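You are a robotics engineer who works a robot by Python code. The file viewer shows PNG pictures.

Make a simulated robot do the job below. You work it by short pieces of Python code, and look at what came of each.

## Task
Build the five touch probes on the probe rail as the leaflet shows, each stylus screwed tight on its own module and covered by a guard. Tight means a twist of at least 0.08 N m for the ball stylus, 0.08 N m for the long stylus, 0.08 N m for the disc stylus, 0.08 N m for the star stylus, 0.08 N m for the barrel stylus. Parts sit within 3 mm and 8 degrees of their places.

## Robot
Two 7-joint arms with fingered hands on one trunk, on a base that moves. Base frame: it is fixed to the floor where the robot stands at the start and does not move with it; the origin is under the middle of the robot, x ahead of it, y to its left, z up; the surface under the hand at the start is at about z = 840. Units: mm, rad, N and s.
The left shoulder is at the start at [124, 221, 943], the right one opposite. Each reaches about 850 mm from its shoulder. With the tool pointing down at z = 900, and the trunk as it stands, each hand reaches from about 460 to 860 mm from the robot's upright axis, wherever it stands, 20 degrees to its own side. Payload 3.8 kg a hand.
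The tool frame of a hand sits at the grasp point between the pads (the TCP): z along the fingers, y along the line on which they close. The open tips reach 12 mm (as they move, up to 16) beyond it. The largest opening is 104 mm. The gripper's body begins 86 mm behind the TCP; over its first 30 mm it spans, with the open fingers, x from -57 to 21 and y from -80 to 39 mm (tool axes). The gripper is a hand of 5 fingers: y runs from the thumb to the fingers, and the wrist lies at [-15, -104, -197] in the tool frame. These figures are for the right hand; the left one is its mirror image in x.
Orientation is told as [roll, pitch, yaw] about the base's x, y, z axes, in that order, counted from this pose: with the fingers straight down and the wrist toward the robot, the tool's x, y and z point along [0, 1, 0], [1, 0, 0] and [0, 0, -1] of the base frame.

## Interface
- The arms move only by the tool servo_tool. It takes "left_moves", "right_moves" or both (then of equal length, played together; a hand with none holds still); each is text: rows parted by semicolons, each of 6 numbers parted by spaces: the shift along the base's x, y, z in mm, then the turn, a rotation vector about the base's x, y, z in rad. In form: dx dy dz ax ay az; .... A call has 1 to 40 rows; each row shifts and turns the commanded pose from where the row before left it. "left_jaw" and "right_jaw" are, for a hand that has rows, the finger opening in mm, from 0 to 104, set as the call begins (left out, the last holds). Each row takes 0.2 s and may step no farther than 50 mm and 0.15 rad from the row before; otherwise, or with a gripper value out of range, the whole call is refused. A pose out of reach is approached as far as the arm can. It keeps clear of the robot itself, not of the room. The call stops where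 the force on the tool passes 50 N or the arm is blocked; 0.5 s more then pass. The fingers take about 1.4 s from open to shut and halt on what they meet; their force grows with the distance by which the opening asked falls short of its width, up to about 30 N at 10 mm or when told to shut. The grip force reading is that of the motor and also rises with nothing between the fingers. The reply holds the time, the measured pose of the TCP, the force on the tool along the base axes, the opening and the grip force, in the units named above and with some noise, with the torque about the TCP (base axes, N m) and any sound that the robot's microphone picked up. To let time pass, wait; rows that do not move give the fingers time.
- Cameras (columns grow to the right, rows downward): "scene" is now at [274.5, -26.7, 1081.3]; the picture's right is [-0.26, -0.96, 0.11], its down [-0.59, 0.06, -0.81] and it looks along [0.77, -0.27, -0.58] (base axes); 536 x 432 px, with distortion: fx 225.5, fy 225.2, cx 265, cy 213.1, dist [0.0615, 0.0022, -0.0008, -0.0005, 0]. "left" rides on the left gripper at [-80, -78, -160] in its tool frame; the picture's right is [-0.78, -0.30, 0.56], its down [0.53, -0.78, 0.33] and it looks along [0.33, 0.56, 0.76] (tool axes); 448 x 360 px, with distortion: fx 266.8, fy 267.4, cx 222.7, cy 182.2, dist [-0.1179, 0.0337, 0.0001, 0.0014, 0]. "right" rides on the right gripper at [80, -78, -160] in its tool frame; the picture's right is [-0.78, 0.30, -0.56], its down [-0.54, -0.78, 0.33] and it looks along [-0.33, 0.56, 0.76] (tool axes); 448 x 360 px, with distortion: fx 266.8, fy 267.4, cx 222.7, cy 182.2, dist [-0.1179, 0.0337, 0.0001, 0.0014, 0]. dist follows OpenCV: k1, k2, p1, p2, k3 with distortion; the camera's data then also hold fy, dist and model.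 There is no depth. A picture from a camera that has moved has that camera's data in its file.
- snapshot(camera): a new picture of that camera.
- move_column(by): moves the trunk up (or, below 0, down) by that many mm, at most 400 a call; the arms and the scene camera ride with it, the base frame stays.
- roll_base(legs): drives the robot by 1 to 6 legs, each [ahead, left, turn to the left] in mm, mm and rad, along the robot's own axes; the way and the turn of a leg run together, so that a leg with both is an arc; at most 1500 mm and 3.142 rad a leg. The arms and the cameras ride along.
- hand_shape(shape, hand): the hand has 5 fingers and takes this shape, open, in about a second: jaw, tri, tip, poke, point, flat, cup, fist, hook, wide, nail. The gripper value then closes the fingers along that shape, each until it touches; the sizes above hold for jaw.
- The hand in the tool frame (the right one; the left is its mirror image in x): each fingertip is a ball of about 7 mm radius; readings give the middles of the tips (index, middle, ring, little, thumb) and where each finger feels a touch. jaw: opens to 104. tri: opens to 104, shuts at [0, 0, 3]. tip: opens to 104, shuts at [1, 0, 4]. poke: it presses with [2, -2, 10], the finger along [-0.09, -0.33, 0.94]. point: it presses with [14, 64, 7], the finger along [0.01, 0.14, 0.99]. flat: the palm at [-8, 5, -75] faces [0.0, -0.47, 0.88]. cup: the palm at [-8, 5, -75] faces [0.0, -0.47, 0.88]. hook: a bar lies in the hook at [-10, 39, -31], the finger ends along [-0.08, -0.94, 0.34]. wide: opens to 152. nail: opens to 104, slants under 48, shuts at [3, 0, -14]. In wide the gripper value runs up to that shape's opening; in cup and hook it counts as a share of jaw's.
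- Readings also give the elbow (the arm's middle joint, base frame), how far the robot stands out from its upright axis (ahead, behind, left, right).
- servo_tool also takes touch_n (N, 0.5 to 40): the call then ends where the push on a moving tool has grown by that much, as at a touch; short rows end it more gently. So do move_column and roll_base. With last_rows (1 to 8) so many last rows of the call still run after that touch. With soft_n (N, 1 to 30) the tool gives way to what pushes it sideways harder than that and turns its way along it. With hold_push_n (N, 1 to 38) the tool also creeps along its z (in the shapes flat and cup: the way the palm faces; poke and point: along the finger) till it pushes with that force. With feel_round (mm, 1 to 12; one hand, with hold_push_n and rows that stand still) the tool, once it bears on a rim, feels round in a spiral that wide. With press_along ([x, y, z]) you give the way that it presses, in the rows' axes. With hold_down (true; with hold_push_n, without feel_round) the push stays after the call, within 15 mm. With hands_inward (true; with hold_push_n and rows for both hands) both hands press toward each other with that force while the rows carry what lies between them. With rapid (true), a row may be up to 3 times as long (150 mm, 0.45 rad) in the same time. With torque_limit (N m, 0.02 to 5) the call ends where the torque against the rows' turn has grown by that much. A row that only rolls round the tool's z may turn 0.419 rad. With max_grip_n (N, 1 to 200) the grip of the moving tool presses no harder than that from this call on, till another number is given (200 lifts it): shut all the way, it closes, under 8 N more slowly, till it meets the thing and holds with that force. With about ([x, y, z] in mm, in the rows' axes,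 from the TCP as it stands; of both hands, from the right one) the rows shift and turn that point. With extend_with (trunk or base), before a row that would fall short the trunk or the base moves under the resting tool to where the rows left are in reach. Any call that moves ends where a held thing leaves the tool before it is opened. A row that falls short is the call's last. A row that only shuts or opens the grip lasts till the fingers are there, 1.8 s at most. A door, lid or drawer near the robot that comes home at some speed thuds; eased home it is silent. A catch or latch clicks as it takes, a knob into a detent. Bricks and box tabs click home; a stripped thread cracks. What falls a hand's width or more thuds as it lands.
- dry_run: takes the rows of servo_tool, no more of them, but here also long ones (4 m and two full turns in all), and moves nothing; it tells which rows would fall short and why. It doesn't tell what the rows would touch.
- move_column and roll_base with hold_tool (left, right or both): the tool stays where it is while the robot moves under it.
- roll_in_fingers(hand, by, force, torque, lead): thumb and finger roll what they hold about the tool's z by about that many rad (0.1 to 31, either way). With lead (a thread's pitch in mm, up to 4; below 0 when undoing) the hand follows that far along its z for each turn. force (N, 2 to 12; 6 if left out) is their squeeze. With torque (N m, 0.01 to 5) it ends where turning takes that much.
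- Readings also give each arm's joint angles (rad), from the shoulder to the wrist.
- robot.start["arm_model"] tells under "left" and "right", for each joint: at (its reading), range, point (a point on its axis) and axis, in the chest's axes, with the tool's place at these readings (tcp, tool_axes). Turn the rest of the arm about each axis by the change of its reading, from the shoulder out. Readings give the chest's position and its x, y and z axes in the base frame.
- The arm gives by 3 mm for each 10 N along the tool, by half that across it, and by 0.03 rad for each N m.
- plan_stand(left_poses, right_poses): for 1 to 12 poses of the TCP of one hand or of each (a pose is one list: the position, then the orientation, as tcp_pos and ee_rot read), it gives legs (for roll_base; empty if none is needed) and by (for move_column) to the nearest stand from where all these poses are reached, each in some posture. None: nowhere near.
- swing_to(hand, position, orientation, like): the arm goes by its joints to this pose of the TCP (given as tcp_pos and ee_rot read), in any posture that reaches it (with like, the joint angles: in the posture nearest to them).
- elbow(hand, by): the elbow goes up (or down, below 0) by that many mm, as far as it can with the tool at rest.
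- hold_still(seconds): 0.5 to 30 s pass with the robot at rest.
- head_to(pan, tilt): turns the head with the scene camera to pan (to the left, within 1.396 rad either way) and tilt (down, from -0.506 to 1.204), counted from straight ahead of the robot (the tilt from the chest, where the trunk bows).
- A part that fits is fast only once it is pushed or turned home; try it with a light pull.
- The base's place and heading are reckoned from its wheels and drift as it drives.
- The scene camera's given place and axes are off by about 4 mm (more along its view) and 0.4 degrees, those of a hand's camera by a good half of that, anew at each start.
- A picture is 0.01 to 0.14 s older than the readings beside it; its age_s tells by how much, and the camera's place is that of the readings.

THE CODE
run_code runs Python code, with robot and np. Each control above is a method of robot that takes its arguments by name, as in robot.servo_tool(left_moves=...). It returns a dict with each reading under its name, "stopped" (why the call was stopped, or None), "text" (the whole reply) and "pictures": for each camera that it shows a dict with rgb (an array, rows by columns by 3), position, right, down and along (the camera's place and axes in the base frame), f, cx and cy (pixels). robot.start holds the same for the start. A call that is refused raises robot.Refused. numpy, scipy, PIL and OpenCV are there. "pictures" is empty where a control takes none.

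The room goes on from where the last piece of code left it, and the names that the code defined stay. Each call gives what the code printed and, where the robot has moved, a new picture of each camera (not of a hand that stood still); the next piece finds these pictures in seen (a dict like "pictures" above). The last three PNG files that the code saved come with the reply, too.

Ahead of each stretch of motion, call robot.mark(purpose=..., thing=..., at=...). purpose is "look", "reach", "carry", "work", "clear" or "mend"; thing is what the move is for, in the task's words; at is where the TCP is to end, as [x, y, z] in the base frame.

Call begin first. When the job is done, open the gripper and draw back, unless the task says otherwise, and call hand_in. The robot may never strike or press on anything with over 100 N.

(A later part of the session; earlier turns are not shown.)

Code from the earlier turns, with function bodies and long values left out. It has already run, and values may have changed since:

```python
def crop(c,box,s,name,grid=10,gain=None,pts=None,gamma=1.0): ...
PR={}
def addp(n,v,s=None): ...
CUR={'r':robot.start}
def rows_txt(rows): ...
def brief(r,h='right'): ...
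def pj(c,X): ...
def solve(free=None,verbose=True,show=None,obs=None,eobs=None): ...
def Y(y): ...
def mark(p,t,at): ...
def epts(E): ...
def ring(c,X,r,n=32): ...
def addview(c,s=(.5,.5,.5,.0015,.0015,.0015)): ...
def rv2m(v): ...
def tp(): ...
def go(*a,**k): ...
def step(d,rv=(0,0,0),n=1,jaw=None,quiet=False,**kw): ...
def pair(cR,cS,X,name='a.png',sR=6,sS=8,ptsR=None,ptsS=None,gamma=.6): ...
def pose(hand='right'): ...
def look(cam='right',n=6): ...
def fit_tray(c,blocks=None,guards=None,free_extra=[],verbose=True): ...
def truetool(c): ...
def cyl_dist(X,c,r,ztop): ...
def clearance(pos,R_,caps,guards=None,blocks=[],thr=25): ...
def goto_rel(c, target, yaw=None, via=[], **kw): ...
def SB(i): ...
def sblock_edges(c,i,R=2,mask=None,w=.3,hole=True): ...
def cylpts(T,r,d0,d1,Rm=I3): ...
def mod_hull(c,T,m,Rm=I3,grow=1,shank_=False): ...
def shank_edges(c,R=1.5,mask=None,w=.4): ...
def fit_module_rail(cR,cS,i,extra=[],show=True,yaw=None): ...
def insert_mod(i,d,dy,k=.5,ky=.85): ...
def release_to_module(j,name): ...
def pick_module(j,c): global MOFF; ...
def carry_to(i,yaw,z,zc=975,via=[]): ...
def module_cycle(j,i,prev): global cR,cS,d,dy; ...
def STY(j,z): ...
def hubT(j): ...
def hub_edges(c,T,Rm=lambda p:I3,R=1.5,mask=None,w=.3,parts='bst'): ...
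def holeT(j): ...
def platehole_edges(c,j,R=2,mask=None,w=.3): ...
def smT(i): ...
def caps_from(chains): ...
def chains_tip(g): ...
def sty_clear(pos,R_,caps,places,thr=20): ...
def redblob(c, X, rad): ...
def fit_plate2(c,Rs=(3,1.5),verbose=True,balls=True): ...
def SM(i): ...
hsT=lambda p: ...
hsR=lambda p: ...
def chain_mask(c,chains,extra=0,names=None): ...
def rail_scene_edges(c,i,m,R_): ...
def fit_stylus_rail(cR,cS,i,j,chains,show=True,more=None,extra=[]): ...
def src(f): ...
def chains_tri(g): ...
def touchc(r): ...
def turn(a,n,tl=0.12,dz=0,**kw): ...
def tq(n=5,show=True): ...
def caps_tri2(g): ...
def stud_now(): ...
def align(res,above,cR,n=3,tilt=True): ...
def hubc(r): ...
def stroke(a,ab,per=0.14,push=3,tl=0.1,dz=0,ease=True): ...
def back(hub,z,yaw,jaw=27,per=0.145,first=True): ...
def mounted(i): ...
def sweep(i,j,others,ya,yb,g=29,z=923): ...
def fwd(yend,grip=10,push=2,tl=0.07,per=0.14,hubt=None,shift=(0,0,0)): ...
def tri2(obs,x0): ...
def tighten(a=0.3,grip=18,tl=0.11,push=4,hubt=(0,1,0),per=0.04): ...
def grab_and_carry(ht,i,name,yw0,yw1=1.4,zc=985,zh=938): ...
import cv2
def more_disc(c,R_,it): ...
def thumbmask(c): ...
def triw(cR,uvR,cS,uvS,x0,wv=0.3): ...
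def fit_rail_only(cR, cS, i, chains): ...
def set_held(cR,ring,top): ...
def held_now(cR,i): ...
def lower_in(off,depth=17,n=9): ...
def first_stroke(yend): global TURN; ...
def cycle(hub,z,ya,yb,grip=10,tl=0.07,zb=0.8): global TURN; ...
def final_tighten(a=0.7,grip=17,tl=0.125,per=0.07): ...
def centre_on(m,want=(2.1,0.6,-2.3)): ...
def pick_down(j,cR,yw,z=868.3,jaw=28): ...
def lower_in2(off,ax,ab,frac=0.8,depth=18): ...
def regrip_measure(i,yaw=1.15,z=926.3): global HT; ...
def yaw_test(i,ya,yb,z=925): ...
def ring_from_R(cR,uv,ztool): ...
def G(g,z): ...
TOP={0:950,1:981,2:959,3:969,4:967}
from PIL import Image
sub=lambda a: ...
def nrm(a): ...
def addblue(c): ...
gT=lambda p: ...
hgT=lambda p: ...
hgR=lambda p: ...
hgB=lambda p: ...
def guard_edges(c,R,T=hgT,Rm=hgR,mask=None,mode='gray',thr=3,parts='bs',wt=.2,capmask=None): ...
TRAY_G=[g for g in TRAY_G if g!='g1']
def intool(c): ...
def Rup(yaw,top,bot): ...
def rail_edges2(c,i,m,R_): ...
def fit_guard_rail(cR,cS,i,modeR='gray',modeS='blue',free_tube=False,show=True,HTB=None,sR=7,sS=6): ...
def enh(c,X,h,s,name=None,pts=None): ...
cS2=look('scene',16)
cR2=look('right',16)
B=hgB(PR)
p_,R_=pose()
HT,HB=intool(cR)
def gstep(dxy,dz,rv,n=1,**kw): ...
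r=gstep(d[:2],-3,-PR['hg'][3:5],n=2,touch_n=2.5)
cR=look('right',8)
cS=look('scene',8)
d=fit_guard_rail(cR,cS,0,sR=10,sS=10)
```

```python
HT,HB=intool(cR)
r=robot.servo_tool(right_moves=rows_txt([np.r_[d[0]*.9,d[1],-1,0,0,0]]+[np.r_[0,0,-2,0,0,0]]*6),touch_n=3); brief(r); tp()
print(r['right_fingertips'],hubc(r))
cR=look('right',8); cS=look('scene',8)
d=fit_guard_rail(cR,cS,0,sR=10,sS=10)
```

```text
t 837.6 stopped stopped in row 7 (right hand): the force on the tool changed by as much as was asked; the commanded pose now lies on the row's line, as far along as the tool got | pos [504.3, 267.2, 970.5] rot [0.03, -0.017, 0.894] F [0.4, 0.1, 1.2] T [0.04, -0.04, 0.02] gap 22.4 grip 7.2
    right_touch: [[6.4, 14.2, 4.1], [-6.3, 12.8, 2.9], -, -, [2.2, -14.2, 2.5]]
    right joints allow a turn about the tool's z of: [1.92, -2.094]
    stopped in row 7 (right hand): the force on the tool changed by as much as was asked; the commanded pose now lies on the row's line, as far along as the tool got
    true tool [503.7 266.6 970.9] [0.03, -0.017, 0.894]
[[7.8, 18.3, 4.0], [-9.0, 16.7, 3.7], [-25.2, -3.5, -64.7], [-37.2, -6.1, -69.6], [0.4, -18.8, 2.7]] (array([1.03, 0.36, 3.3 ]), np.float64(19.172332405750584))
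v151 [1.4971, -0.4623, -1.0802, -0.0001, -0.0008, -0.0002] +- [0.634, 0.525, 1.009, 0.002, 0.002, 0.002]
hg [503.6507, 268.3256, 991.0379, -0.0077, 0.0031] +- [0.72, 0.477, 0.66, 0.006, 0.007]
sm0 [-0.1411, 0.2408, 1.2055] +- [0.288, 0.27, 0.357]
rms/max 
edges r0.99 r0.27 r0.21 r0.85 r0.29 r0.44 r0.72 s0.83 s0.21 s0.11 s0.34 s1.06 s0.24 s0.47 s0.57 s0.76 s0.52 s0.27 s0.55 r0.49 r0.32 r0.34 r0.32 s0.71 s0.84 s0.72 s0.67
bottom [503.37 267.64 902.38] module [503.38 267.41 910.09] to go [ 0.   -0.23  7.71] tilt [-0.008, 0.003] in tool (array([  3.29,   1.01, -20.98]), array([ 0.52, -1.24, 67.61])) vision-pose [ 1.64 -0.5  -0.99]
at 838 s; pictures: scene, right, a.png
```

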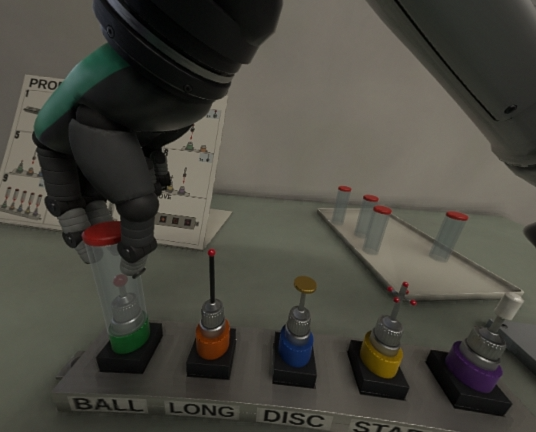

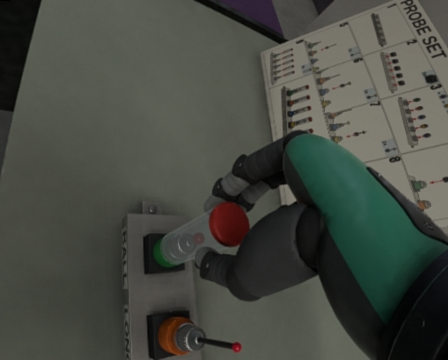

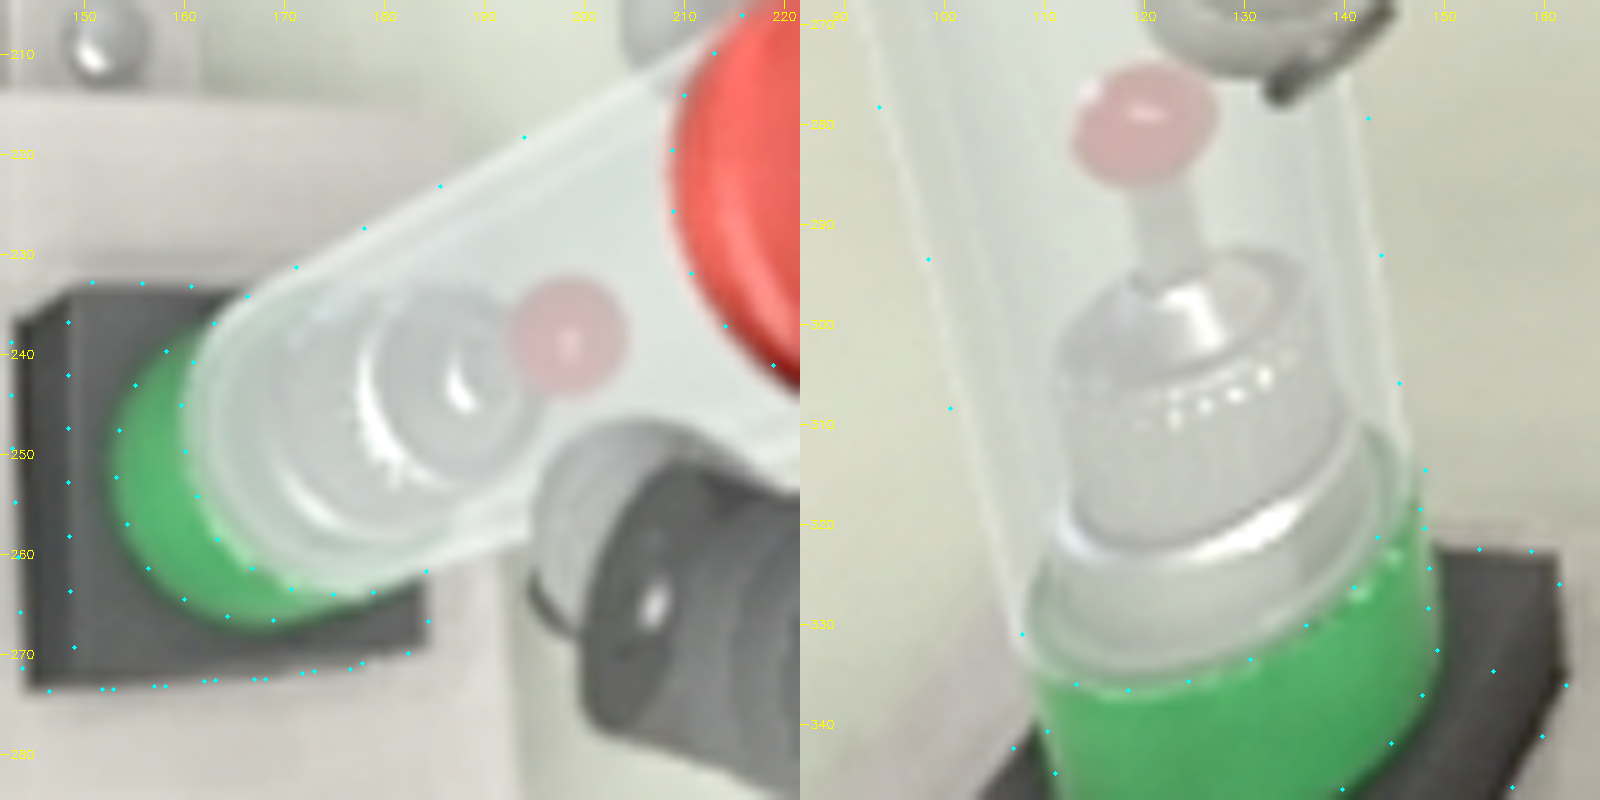

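```python
PLACED=[0]
GOFF=np.array([0.3,0.8,0])
def release_and_hover(g,yaw,via,zh=960):
    p_,R_=pose()
    mark('clear','guard',p_+[0,0,45])
    r=step([0,0,0],n=1,jaw=44,quiet=True)
    tgt=G(g,zh)-Y(yaw)@GOFF
    mark('reach','guard',G(g,917))
    r=go([(p_+[0,0,62],R_)]+via+[(tgt+[0,0,22],Y(yaw)),(tgt,Y(yaw))],step=40,rad=25)
    return r
r=release_and_hover('g5',0.15,[((585,190,1040),Y(0.75)),((640,-30,1010),Y(0.4))])
cR=look('right',6); cS=look('scene',6)
E=fit_tray(cR)
pt,Rt=truetool(cR); print('true',pt,'guard in tool',(G('g5',917)-pt)@Rt)
pair(cR,cS,G('g5',920),name='a.png',sR=4,sS=6,ptsR=epts(E))
crop(cS,(60,200,280,400),5,'b.png',gamma=.7)
```

```text
t 839.3 stopped None | pos [504.6, 266.3, 969.5] rot [0.03, -0.015, 0.894] F [-0.3, -0.3, 0.0] T [0.03, -0.03, 0.0] gap 44.1 grip 0.0
    right_mean force: [0.02, -0.01, 0.49]
    right joints allow a turn about the tool's z of: [1.92, -2.094]
t 843.2 stopped None | pos [668.4, -211.4, 960.7] rot [-0.006, 0.002, 0.152] F [-0.1, -0.5, -1.1] T [0.01, 0.0, -0.02] gap 44.1 grip 0.0
    right joints allow a turn about the tool's z of: [2.094, -1.222]
    elbow [313.9, -289.7, 953.9] q [2.176, 1.182, -1.028, 1.464, 1.464, -1.614, 0.11]
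    true tool [ 668.5 -212.2  960.2] [-0.006, 0.003, 0.151]
v153 [0.0349, 0.0928, -0.095, 0.0, -0.0001, -0.0001] +- [0.479, 0.474, 0.575, 0.002, 0.002, 0.002]
rms/max 
edges r0.21 r0.30 r0.27 r0.21
true [ 668.58 -212.11  960.15] guard in tool [-0.48 -0.2  43.15]
at 843 s; pictures: scene, right, a.png, b.png
```

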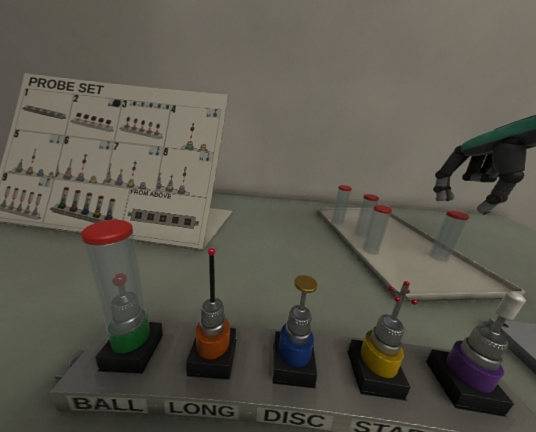

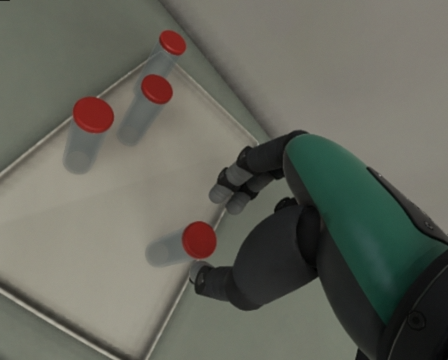

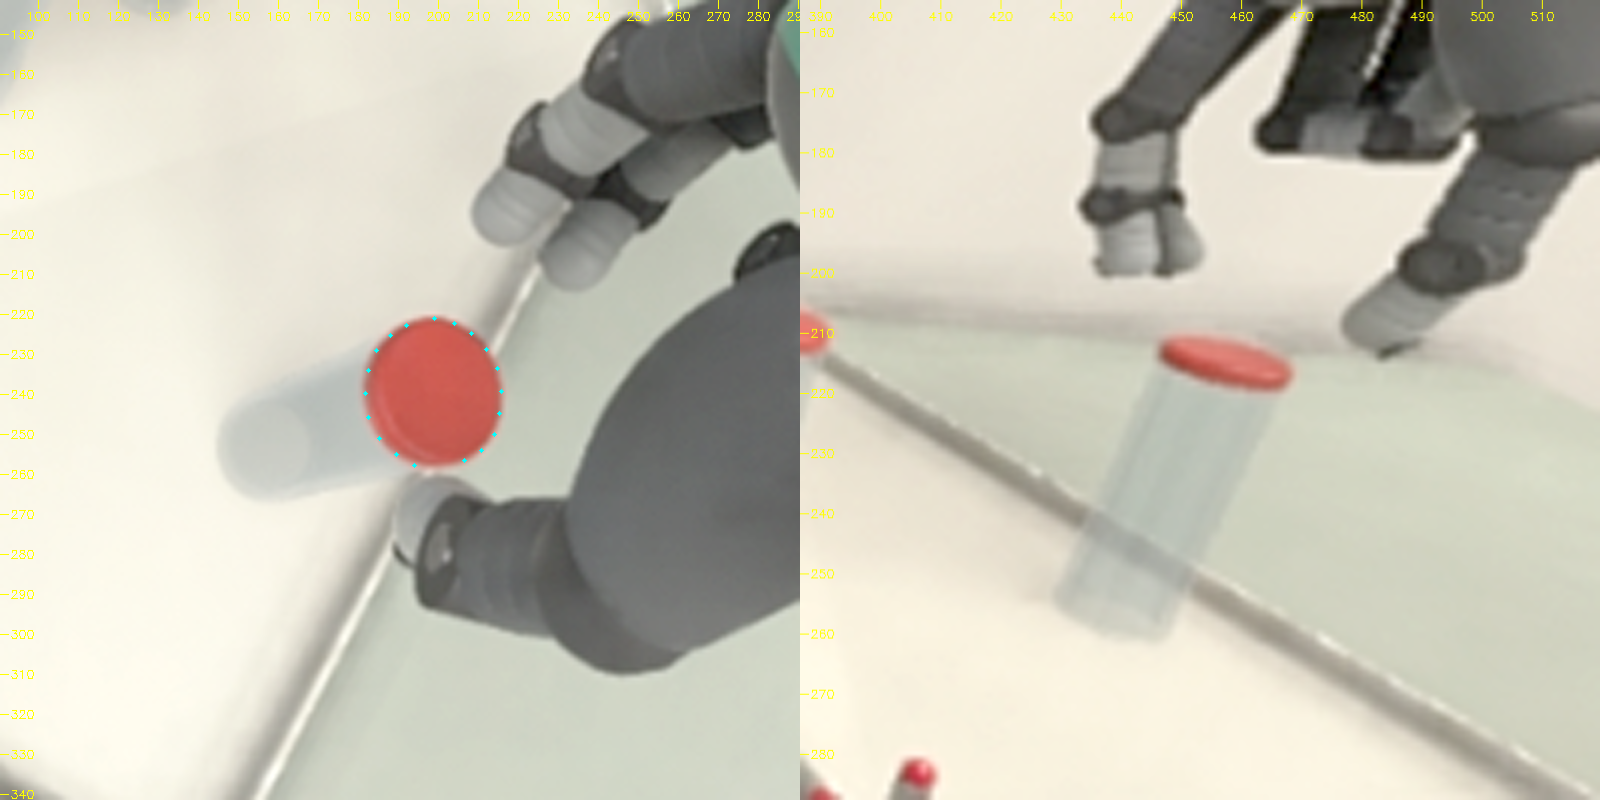

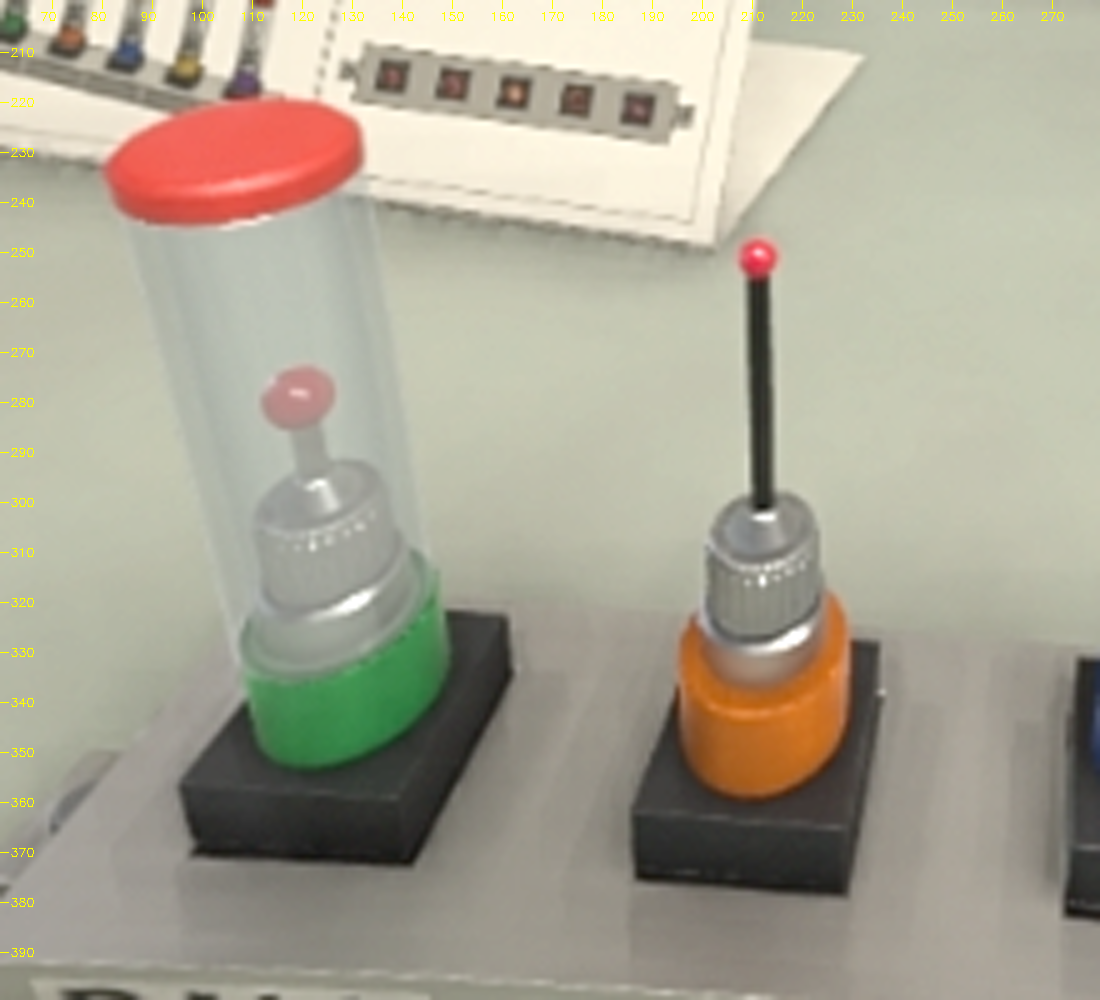

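```python
def pick_guard(g,yaw,force=7.5):
    global cR,cS,HT,HB,TRAY_G
    tgt=G(g,917.5)-Y(yaw)@GOFF
    mark('reach','guard',tgt)
    r=goto_rel(cR,tgt,yaw,step=15)
    cR=look('right',6); cS=look('scene',6)
    E=fit_tray(cR)
    pt,Rt=truetool(cR); o=(G(g,917)-pt)@Rt; print('true',pt,'guard in tool',o)
    e=o[:2]-GOFF[:2]
    if np.linalg.norm(e)>3.5: print('off'); return False
    sh=Rt@np.r_[e,0] if np.linalg.norm(e)>1.0 else np.zeros(3); sh[2]=0
    r=step(sh,n=1,jaw=0,max_grip_n=force) if not sh.any() else robot.servo_tool(right_moves=rows_txt([np.r_[sh,0,0,0]]+[np.zeros(6)]*7),right_jaw=0,max_grip_n=force)
    if sh.any(): brief(r)
    print(r['right_fingertips'],hubc(r))
    cR=look('right',6); cS=look('scene',6)
    addview(cR,(1.,1.,1.,.002,.002,.002)); addview(cS,(.7,.7,.7,.002,.002,.002))
    addp('hg',np.r_[G(g,935.9),0,0],[3,3,2,.06,.06])
    TRAY_G=[k for k in TRAY_G if k!=g]
    for R_ in (3,2,1.5):
        E=[]
        for c in (cR,cS):
            m=chain_mask(c,chains_tri(24),0,('thumb',))
            E+=guard_edges(c,R_,mask=m,mode='blue',capmask=thumbmask(c) if c is cR else m)
        solve(free=[cR['vp'],cS['vp'],'hg'],obs=[],eobs=E,verbose=R_==1.5)
    HT,HB=intool(cR); print('top in tool',HT,'bottom in tool',HB)
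    pair(cR,cS,G(g,895),name='a.png',sR=6,sS=9,ptsR=epts([e for e in E if e[1] is cR]),ptsS=epts([e for e in E if e[1] is cS]))
    return True
pick_guard('g5',0.15)
```

```text
t 844.6 stopped None | pos [667.1, -213.7, 916.3] rot [0.004, 0.002, 0.15] F [0.7, -0.7, -0.3] T [0.01, -0.02, -0.04] gap 44.1 grip 0.0
    right joints allow a turn about the tool's z of: [2.269, -1.396]
    elbow [295.9, -297.0, 937.9] q [2.066, 1.265, -1.031, 1.562, 1.489, -1.506, 0.129]
    true tool [ 667.9 -213.4  917.1] [0.003, 0.002, 0.15]
v154 [-0.0762, -0.075, 0.1231, -0.0002, -0.0002, 0.0003] +- [0.453, 0.426, 0.507, 0.002, 0.002, 0.002]
rms/max 
edges r0.34 r0.38 r0.37 r0.20
true [ 667.83 -213.47  917.24] guard in tool [0.49 0.61 0.24]
t 846.1 stopped None | pos [667.3, -213.9, 916.4] rot [0.004, 0.002, 0.15] F [-0.5, 0.6, 0.0] T [0.02, -0.01, 0.03] gap 23.9 grip 7.6
    right_mean force: [0.06, 0.07, 0.12]
    right_touch: [[5.9, 13.1, 4.5], [-6.4, 12.2, 4.0], -, -, [0.9, -13.6, 3.2]]
    right joints allow a turn about the tool's z of: [2.269, -1.396]
    true tool [ 668.  -213.6  917.2] [0.003, 0.002, 0.15]
[[9.1, 18.7, 4.1], [-9.5, 19.3, 4.2], [-25.5, -7.0, -57.0], [-36.4, -9.1, -63.1], [0.4, -21.0, 3.2]] (array([-0.81,  0.07,  3.3 ]), np.float64(21.103346684622437))
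v155 [-0.2122, -0.0789, 0.0296, 0.0, 0.0002, -0.0001] +- [0.864, 0.881, 0.894, 0.002, 0.002, 0.002]
v156 [0.1214, 0.0376, -0.0128, 0.0, -0.0002, 0.0005] +- [0.665, 0.673, 0.652, 0.002, 0.002, 0.002]
hg [668.0398, -212.8663, 935.8858, -0.0001, -0.0003] +- [1.111, 1.07, 1.081, 0.007, 0.008]
rms/max 
edges r0.45 r0.24 r0.44 r0.33 s0.61 s0.28 s0.68 s0.76
top in tool [  0.82   0.36 -18.68] bottom in tool [ 0.5   0.54 69.98]
at 846 s; pictures: scene, right, a.png
```

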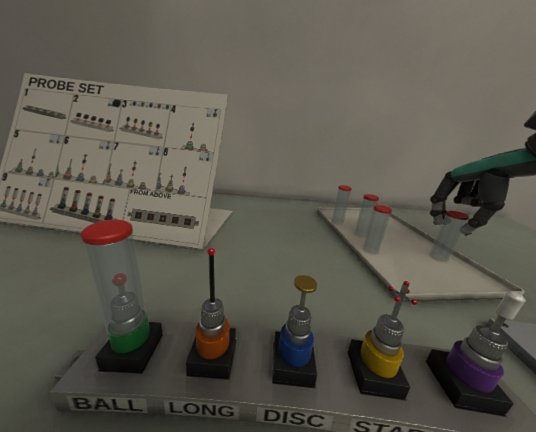

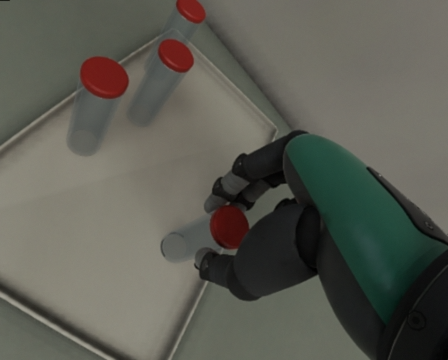

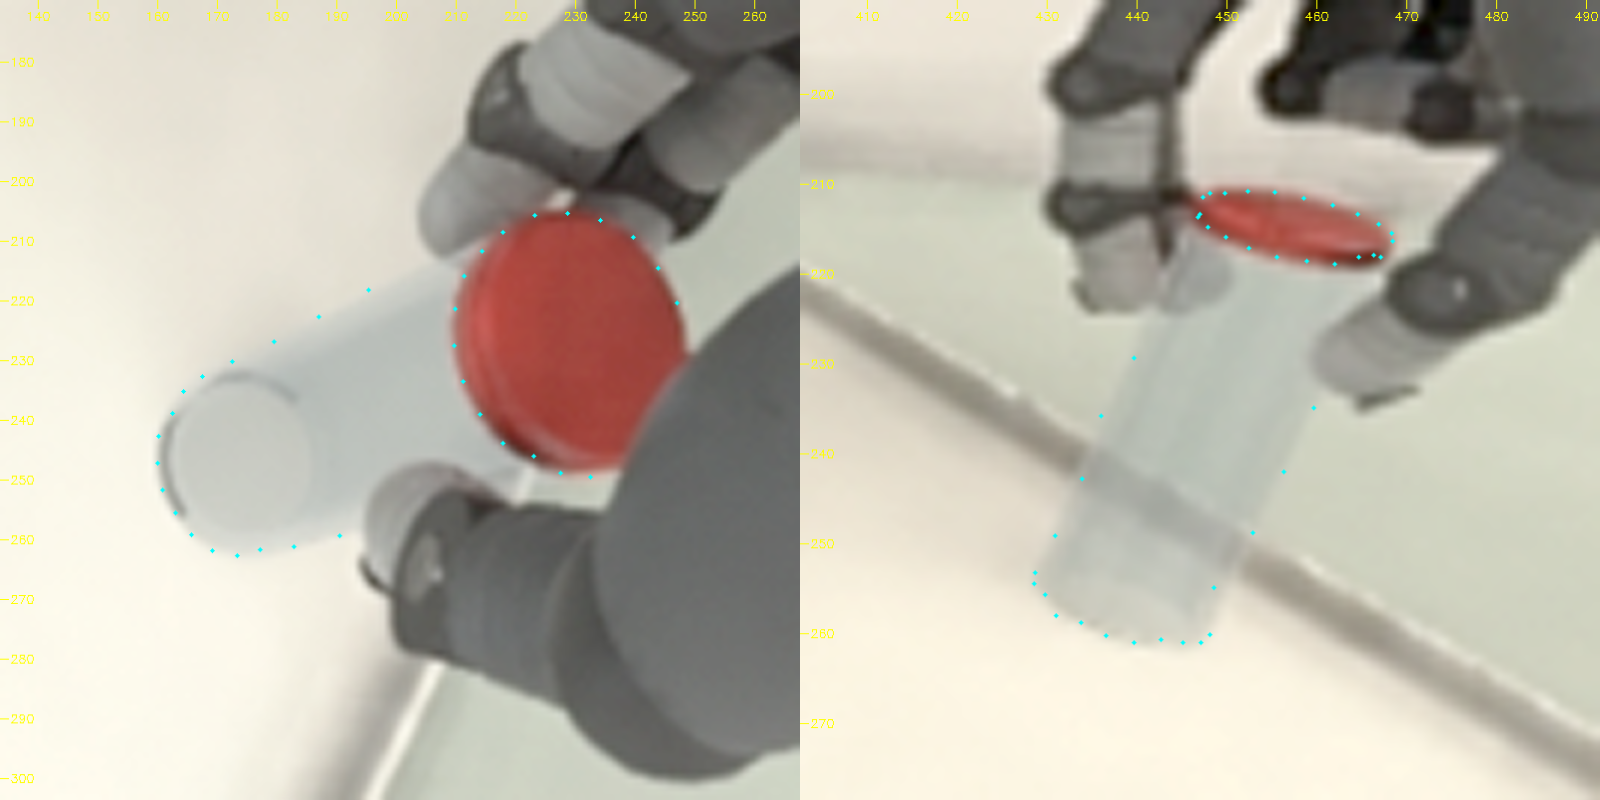

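```python
def placed_clear(pos,R_,gap,thr=40):
    caps=caps_tri2(gap); X=np.array([c[1] for c in caps])@R_.T+pos; rr=np.array([c[2] for c in caps]); out={}
    for k in range(5):
        if np.linalg.norm(SM(k)[:2]-pos[:2])<20: continue
        rad,top=(14.6,991.5) if k in PLACED else (11,TOP[k])
        dd=cyl_dist(X,SM(k)[:2],rad,top)-rr; j=dd.argmin()
        if dd[j]<thr: out[k]=(round(float(dd[j]),1),caps[j][0])
    return out
for yw in (0.5,0.7,0.9): print(yw,placed_clear(np.r_[SM(1)[:2],971],Y(yw),44))
def carry_guard(i,yaw,vias,lift=55,above=10):
    global cR,cS
    Rn=Rup(yaw,HT,HB)
    tgt=np.r_[SM(i)[:2],TOP[i]+above]-Rn@HB-np.array([1.5,-0.5,-0.8])
    mark('carry','guard',np.r_[tgt[:2],902.5+HB[2]])
    p_,R_=pose()
    r=go([(p_+[0,0,lift],R_)]+vias+[(tgt+[55,-25,3],Rn),(tgt,Rn)],step=40,rad=40)
    if r is None: return None
    print(r['right_fingertips'],hubc(r))
    cR=look('right',8); cS=look('scene',8)
    return r
r=carry_guard(1,0.8,[((615,-70,1025),Y(0.4))])
if r: d=fit_guard_rail(cR,cS,1,sR=5,sS=4.5)
```

```text
0.5 {0: (22.4, 'index')}
0.7 {0: (16.5, 'index'), 2: (36.1, 'thumb')}
0.9 {0: (12.6, 'index'), 2: (31.0, 'thumb')}
t 849.6 stopped None | pos [487.4, 195.2, 1059.7] rot [0.005, -0.002, 0.797] F [-0.1, 0.1, 0.1] T [-0.04, -0.02, 0.03] gap 21.9 grip 7.5
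    right_touch: [[5.8, 14.6, 3.4], [-6.9, 12.8, 4.2], -, -, [0.9, -13.9, 3.1]]
    right joints allow a turn about the tool's z of: [1.222, -1.745]
    elbow [422.0, -144.0, 1043.9] q [2.471, 0.487, -0.956, 1.766, 1.777, -1.728, 0.658]
    true tool [ 486.4  195.5 1059.3] [0.005, 0.0, 0.796]
[[8.9, 18.4, 3.5], [-8.1, 17.0, 3.4], [-25.4, -5.1, -65.1], [-37.8, -5.9, -70.4], [1.3, -20.0, 3.2]] (array([ 1.87, -0.16,  3.3 ]), np.float64(19.847305566617905))
v157 [1.2561, -0.4248, -0.5229, -0.0003, -0.001, -0.0002] +- [0.738, 0.596, 1.043, 0.002, 0.002, 0.002]
hg [487.1886, 196.1445, 1076.7948, -0.02, -0.0216] +- [0.755, 0.446, 0.473, 0.006, 0.008]
sm1 [-0.0743, 0.3259, 1.2456] +- [0.291, 0.237, 0.365]
rms/max 
edges r0.24 r0.27 r0.64 r0.84 r0.30 r0.36 r0.56 s0.49 s0.28 s0.27 s0.68 s0.66 s0.29 s0.15 s0.48 s0.83 s0.49 s0.55 s0.78 s0.57 s0.23 s0.32 s0.67 r0.36 r0.18 r0.24 r0.41 s0.24 s0.55 s0.64
bottom [489.11 194.37 988.17] module [489.93 194.85 910.13] to go [  0.83   0.48 -78.05] tilt [-0.02, -0.022] in tool (array([  1.32,   0.44, -17.9 ]), array([-1.67,  0.48, 70.71])) vision-pose [ 1.42 -0.49 -0.41]
at 850 s; pictures: scene, right, a.png
```

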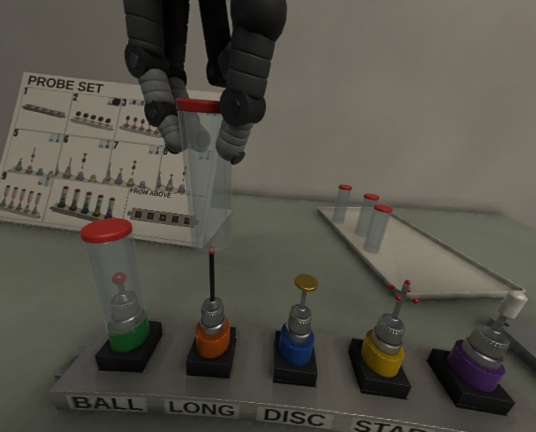

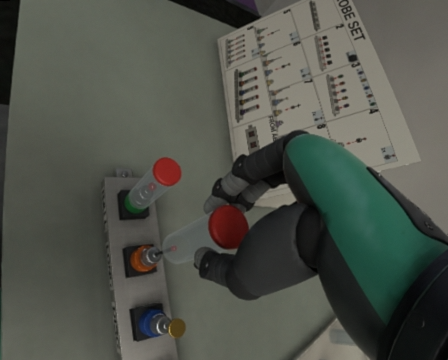

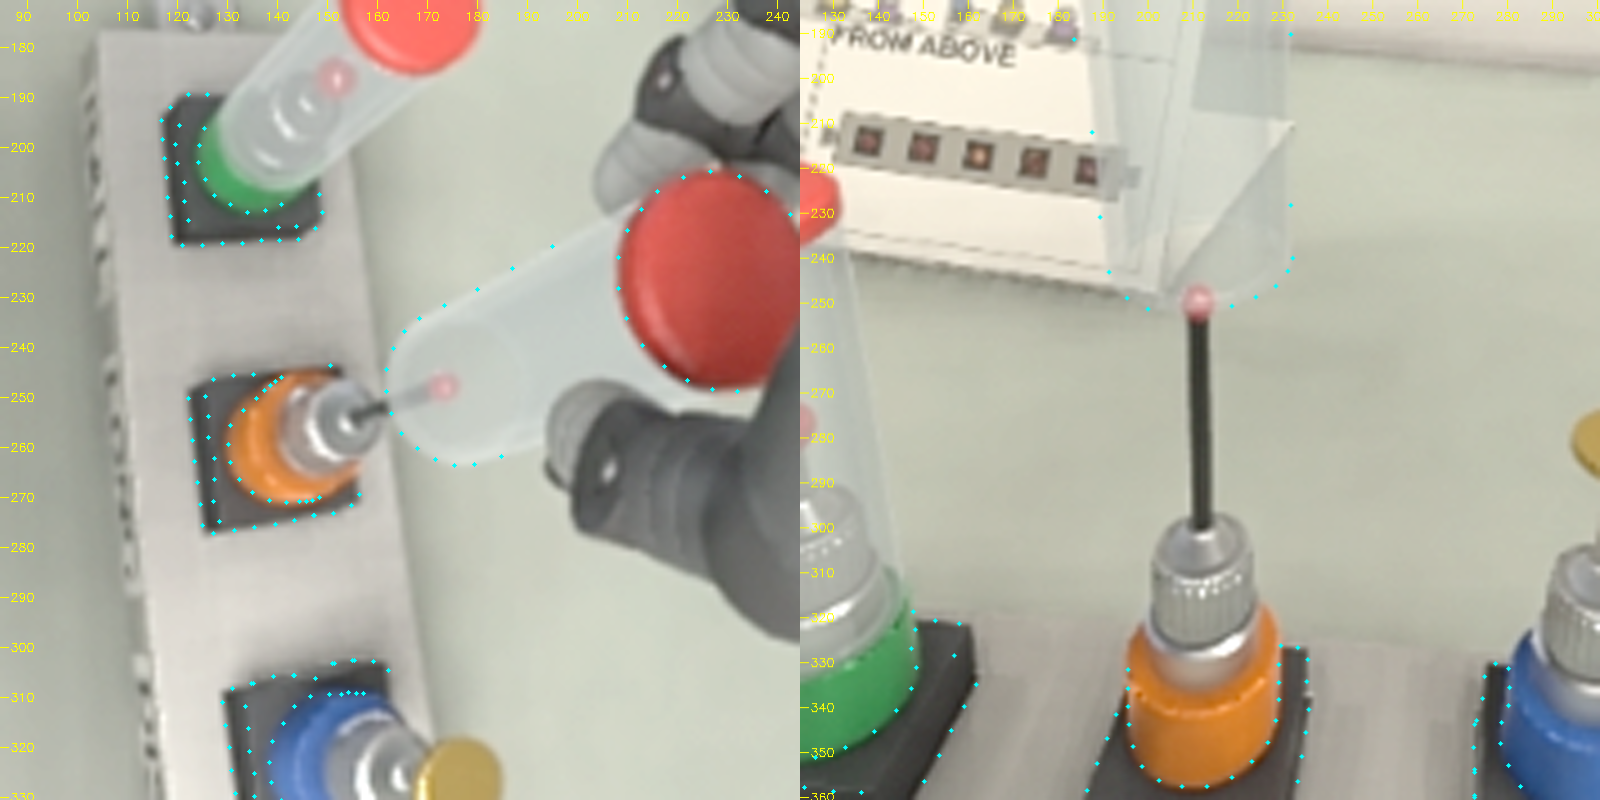

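```python
def lower_guard(i,d,zb=913.5,nrows=6,tilt=1.0,touch=2.5,**kw):
    global cR,cS,HT,HB
    HT,HB=intool(cR)
    p_,R_=pose(); B=R_@HB; rv=np.r_[-PR['hg'][3:5]*tilt,0]; sh=B-rv2m(rv)@B+np.r_[d[:2],0]; dz=zb-hgB(PR)[2]
    rows=[np.r_[sh[:2],max(-6,dz/nrows),rv]]; rest=dz-rows[0][2]
    rows+=[np.r_[0,0,rest/(nrows-1),0,0,0]]*(nrows-1)
    r=robot.servo_tool(right_moves=rows_txt(rows),touch_n=touch); brief(r); tp()
    print(r['right_fingertips'],hubc(r))
    cR=look('right',8); cS=look('scene',8)
    return fit_guard_rail(cR,cS,i,**kw)
d=lower_guard(1,d,914,7,sR=9,sS=9)
```

```text
t 853.3 stopped None | pos [490.0, 194.2, 986.8] rot [0.035, -0.001, 0.803] F [-0.1, 0.3, -0.7] T [-0.01, -0.05, -0.01] gap 21.8 grip 7.3
    right_touch: [[6.2, 14.6, 4.2], [-5.7, 13.5, 3.7], -, -, [1.4, -14.1, 3.1]]
    right joints allow a turn about the tool's z of: [1.571, -2.094]
    true tool [489.3 194.2 986.6] [0.036, -0.001, 0.802]
[[8.9, 18.4, 3.5], [-7.6, 17.2, 4.4], [-25.1, -4.1, -65.4], [-37.8, -5.9, -70.4], [1.3, -20.0, 3.2]] (array([ 1.96, -0.18,  3.3 ]), np.float64(19.832855810242407))
v159 [1.6552, -1.1213, -0.7163, -0.0006, -0.0011, 0.0] +- [0.645, 0.528, 0.896, 0.002, 0.002, 0.002]
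hg [490.6946, 193.1939, 1004.9964, 0.0235, 0.0175] +- [0.741, 0.353, 0.634, 0.005, 0.007]
sm1 [-0.1307, 0.4192, 1.2196] +- [0.286, 0.235, 0.365]
rms/max 
edges r0.18 r0.27 r0.46 r0.27 r0.33 r0.62 s0.75 s0.14 s0.31 s0.52 s0.96 s0.17 s0.17 s0.51 s0.69 s0.59 s0.42 s0.84 s0.60 s0.23 s0.35 s0.60 r0.47 r0.24 r0.30 r0.41 s0.56 s0.68 s0.71 s0.70
bottom [489.14 195.28 916.37] module [489.88 194.94 910.1 ] to go [ 0.74 -0.33 -6.27] tilt [0.024, 0.018] in tool (array([  1.15,  -0.11, -19.01]), array([ 0.67,  0.17, 69.65])) vision-pose [ 1.83 -1.21 -0.6 ]
at 853 s; pictures: scene, right, a.png
```

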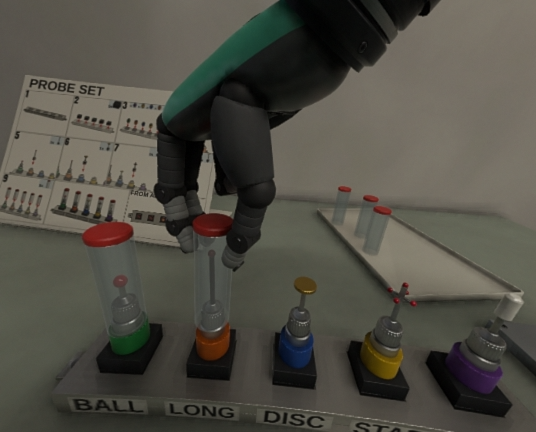

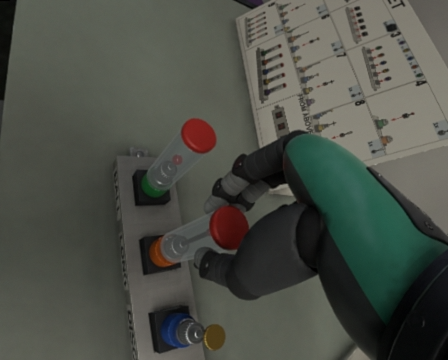

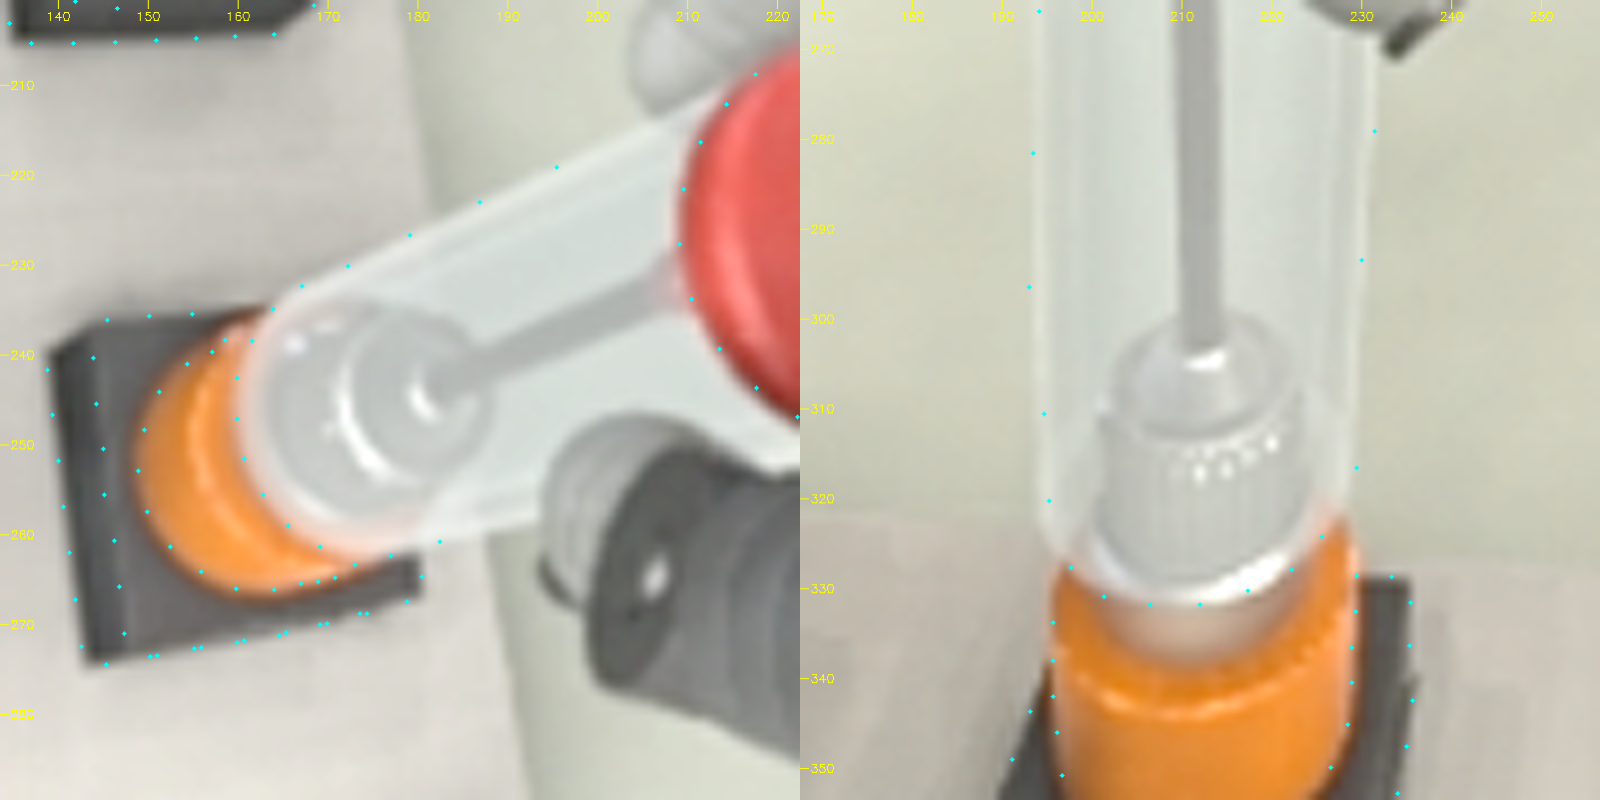

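```python
def seat_guard(i,d,tilt=.7,**kw):
    global cR,cS,HT,HB
    HT,HB=intool(cR)
    p_,R_=pose(); B=R_@HB; rv=np.r_[-PR['hg'][3:5]*tilt,0]; sh=B-rv2m(rv)@B+np.r_[d[:2],0]; dz=900-hgB(PR)[2]
    n=int(np.ceil(-dz/2.2))
    rows=[np.r_[sh[:2],-1,rv]]+[np.r_[0,0,(dz+1)/n,0,0,0]]*n
    r=robot.servo_tool(right_moves=rows_txt(rows),touch_n=3); brief(r); tp()
    cR=look('right',8); cS=look('scene',8)
    return fit_guard_rail(cR,cS,i,**kw)
d=seat_guard(1,d,sR=9,sS=9)
```

```text
t 855.4 stopped None | pos [489.7, 195.8, 972.1] rot [0.012, 0.002, 0.802] F [0.2, 0.5, 1.7] T [0.0, -0.01, 0.03] gap 21.8 grip 7.7
    right_touch: [[6.0, 13.8, 4.0], [-7.4, 12.5, 3.7], -, -, [1.0, -13.9, 2.9]]
    right joints allow a turn about the tool's z of: [1.745, -2.269]
    true tool [488.7 195.2 972.4] [0.012, 0.002, 0.803]
v161 [2.0457, -0.5924, -0.903, -0.0004, -0.0009, 0.0] +- [0.63, 0.51, 0.87, 0.002, 0.002, 0.002]
hg [489.6724, 195.127, 991.5361, -0.0017, -0.0015] +- [0.779, 0.35, 0.691, 0.005, 0.007]
sm1 [-0.1092, 0.3625, 1.1896] +- [0.286, 0.258, 0.365]
rms/max 
edges r0.33 r0.19 r0.40 r0.35 r0.31 r0.66 s0.72 s0.32 s0.25 s0.54 s0.85 s0.28 s0.24 s0.39 s0.62 s0.74 s0.38 s0.69 s0.62 s0.25 s0.34 s0.68 r0.40 r0.13 r0.36 r0.26 s0.62 s0.43 s0.70 s0.73
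bottom [489.81 194.97 902.88] module [489.9  194.89 910.07] to go [ 0.09 -0.08  7.19] tilt [-0.002, -0.001] in tool (array([  1.49,  -0.48, -19.91]), array([ 0.32, -0.36, 68.74])) vision-pose [ 2.2  -0.65 -0.8 ]
at 855 s; pictures: scene, right, a.png
```

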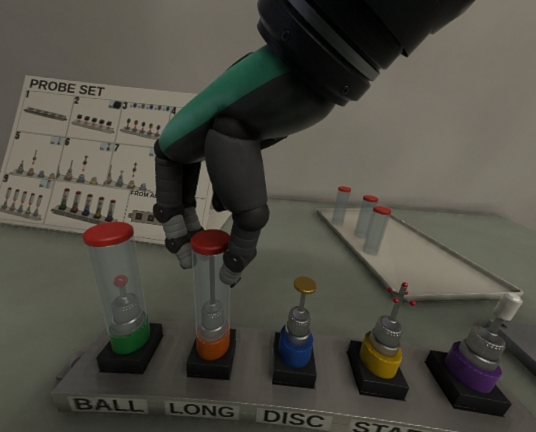

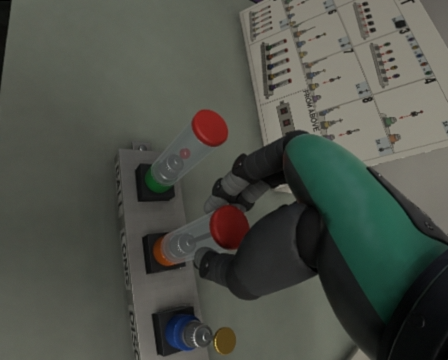

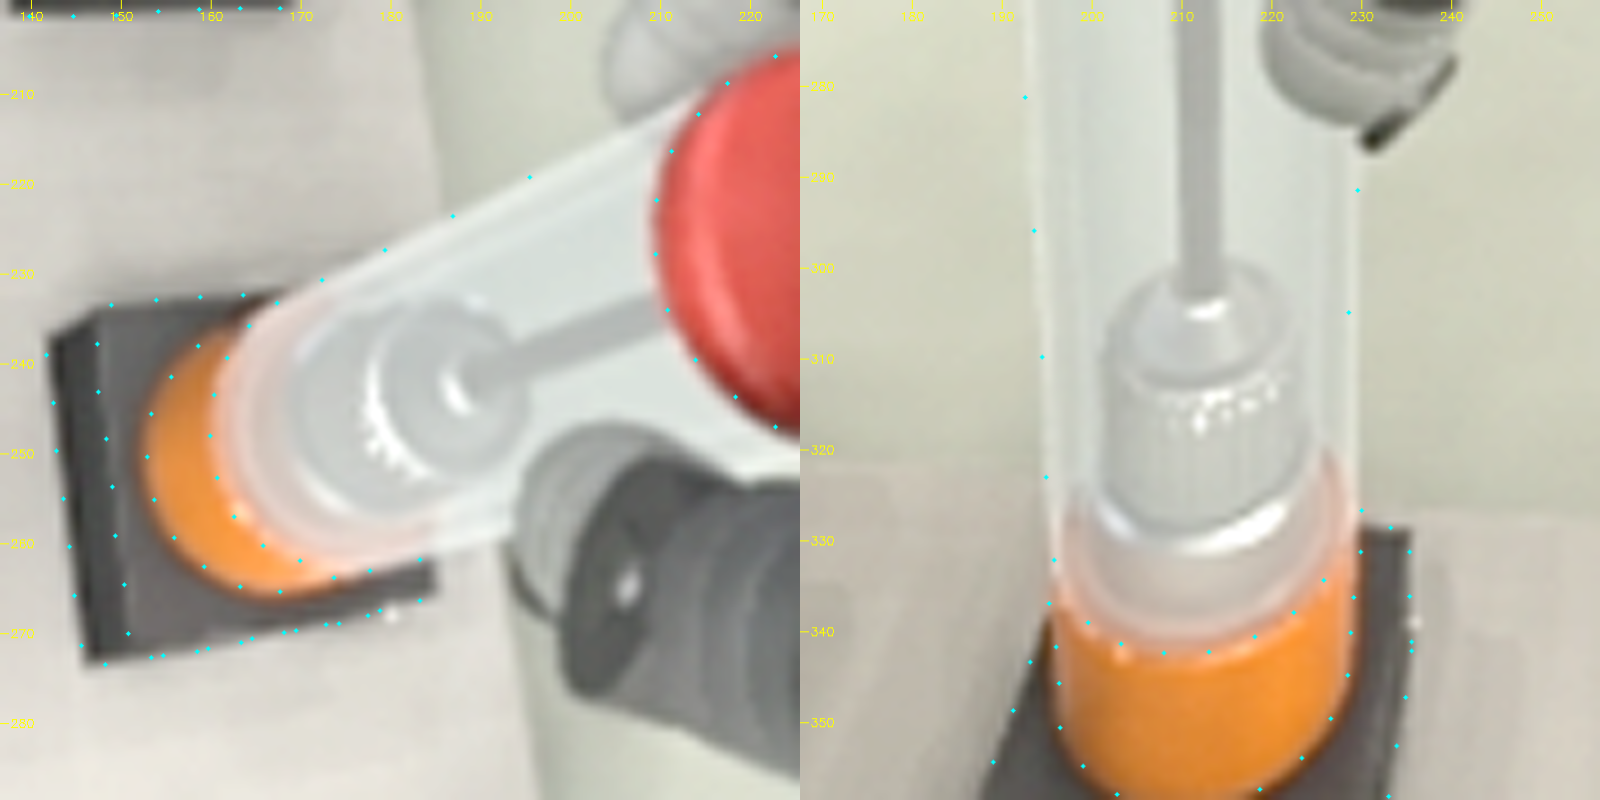

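```python
PLACED=[0,1]
for yw in (0.4,0.5,0.6,0.7,0.8): print(yw,clearance(G('g2',917),Y(yw),caps_tri2(44),guards=['g3','g4'],thr=40))
r=release_and_hover('g2',0.65,[((580,130,1036),Y(0.75))])
cR=look('right',6); cS=look('scene',6)
E=fit_tray(cR)
pt,Rt=truetool(cR); print('true',pt,'guard in tool',(G('g2',917)-pt)@Rt)
pair(cR,cS,G('g2',920),name='a.png',sR=4,sS=6,ptsR=epts(E))
```

```text
0.4 {'g3': (11.2, 'middle')}
0.5 {'g3': (11.3, 'ring')}
0.6 {'g3': (10.9, 'ring')}
0.7 {'g3': (11.1, 'ring')}
0.8 {'g3': (11.8, 'ring')}
t 857.1 stopped None | pos [489.5, 196.2, 971.4] rot [0.012, 0.004, 0.802] F [0.4, 0.9, -0.2] T [0.01, -0.01, 0.02] gap 43.7 grip 0.1
    right_mean force: [-0.11, -0.1, 0.84]
    right joints allow a turn about the tool's z of: [1.745, -2.269]
t 860.2 stopped None | pos [693.2, -92.8, 957.1] rot [0.004, -0.005, 0.648] F [-0.7, -0.1, -0.4] T [0.0, 0.01, -0.01] gap 43.7 grip 0.1
    right joints allow a turn about the tool's z of: [2.618, -0.873]
    elbow [371.8, -251.6, 953.4] q [2.11, 0.944, -0.965, 1.384, 1.62, -1.604, -0.168]
    true tool [692.8 -92.7 958.1] [0.003, -0.005, 0.647]
v163 [0.2928, -0.7233, 0.5127, -0.0004, -0.0004, -0.0001] +- [0.722, 0.511, 0.966, 0.002, 0.002, 0.002]
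rms/max 
edges r0.25 r0.27
true [693.14 -93.48 958.71] guard in tool [ 2.64  0.37 41.72]
at 860 s; pictures: scene, right, a.png
```

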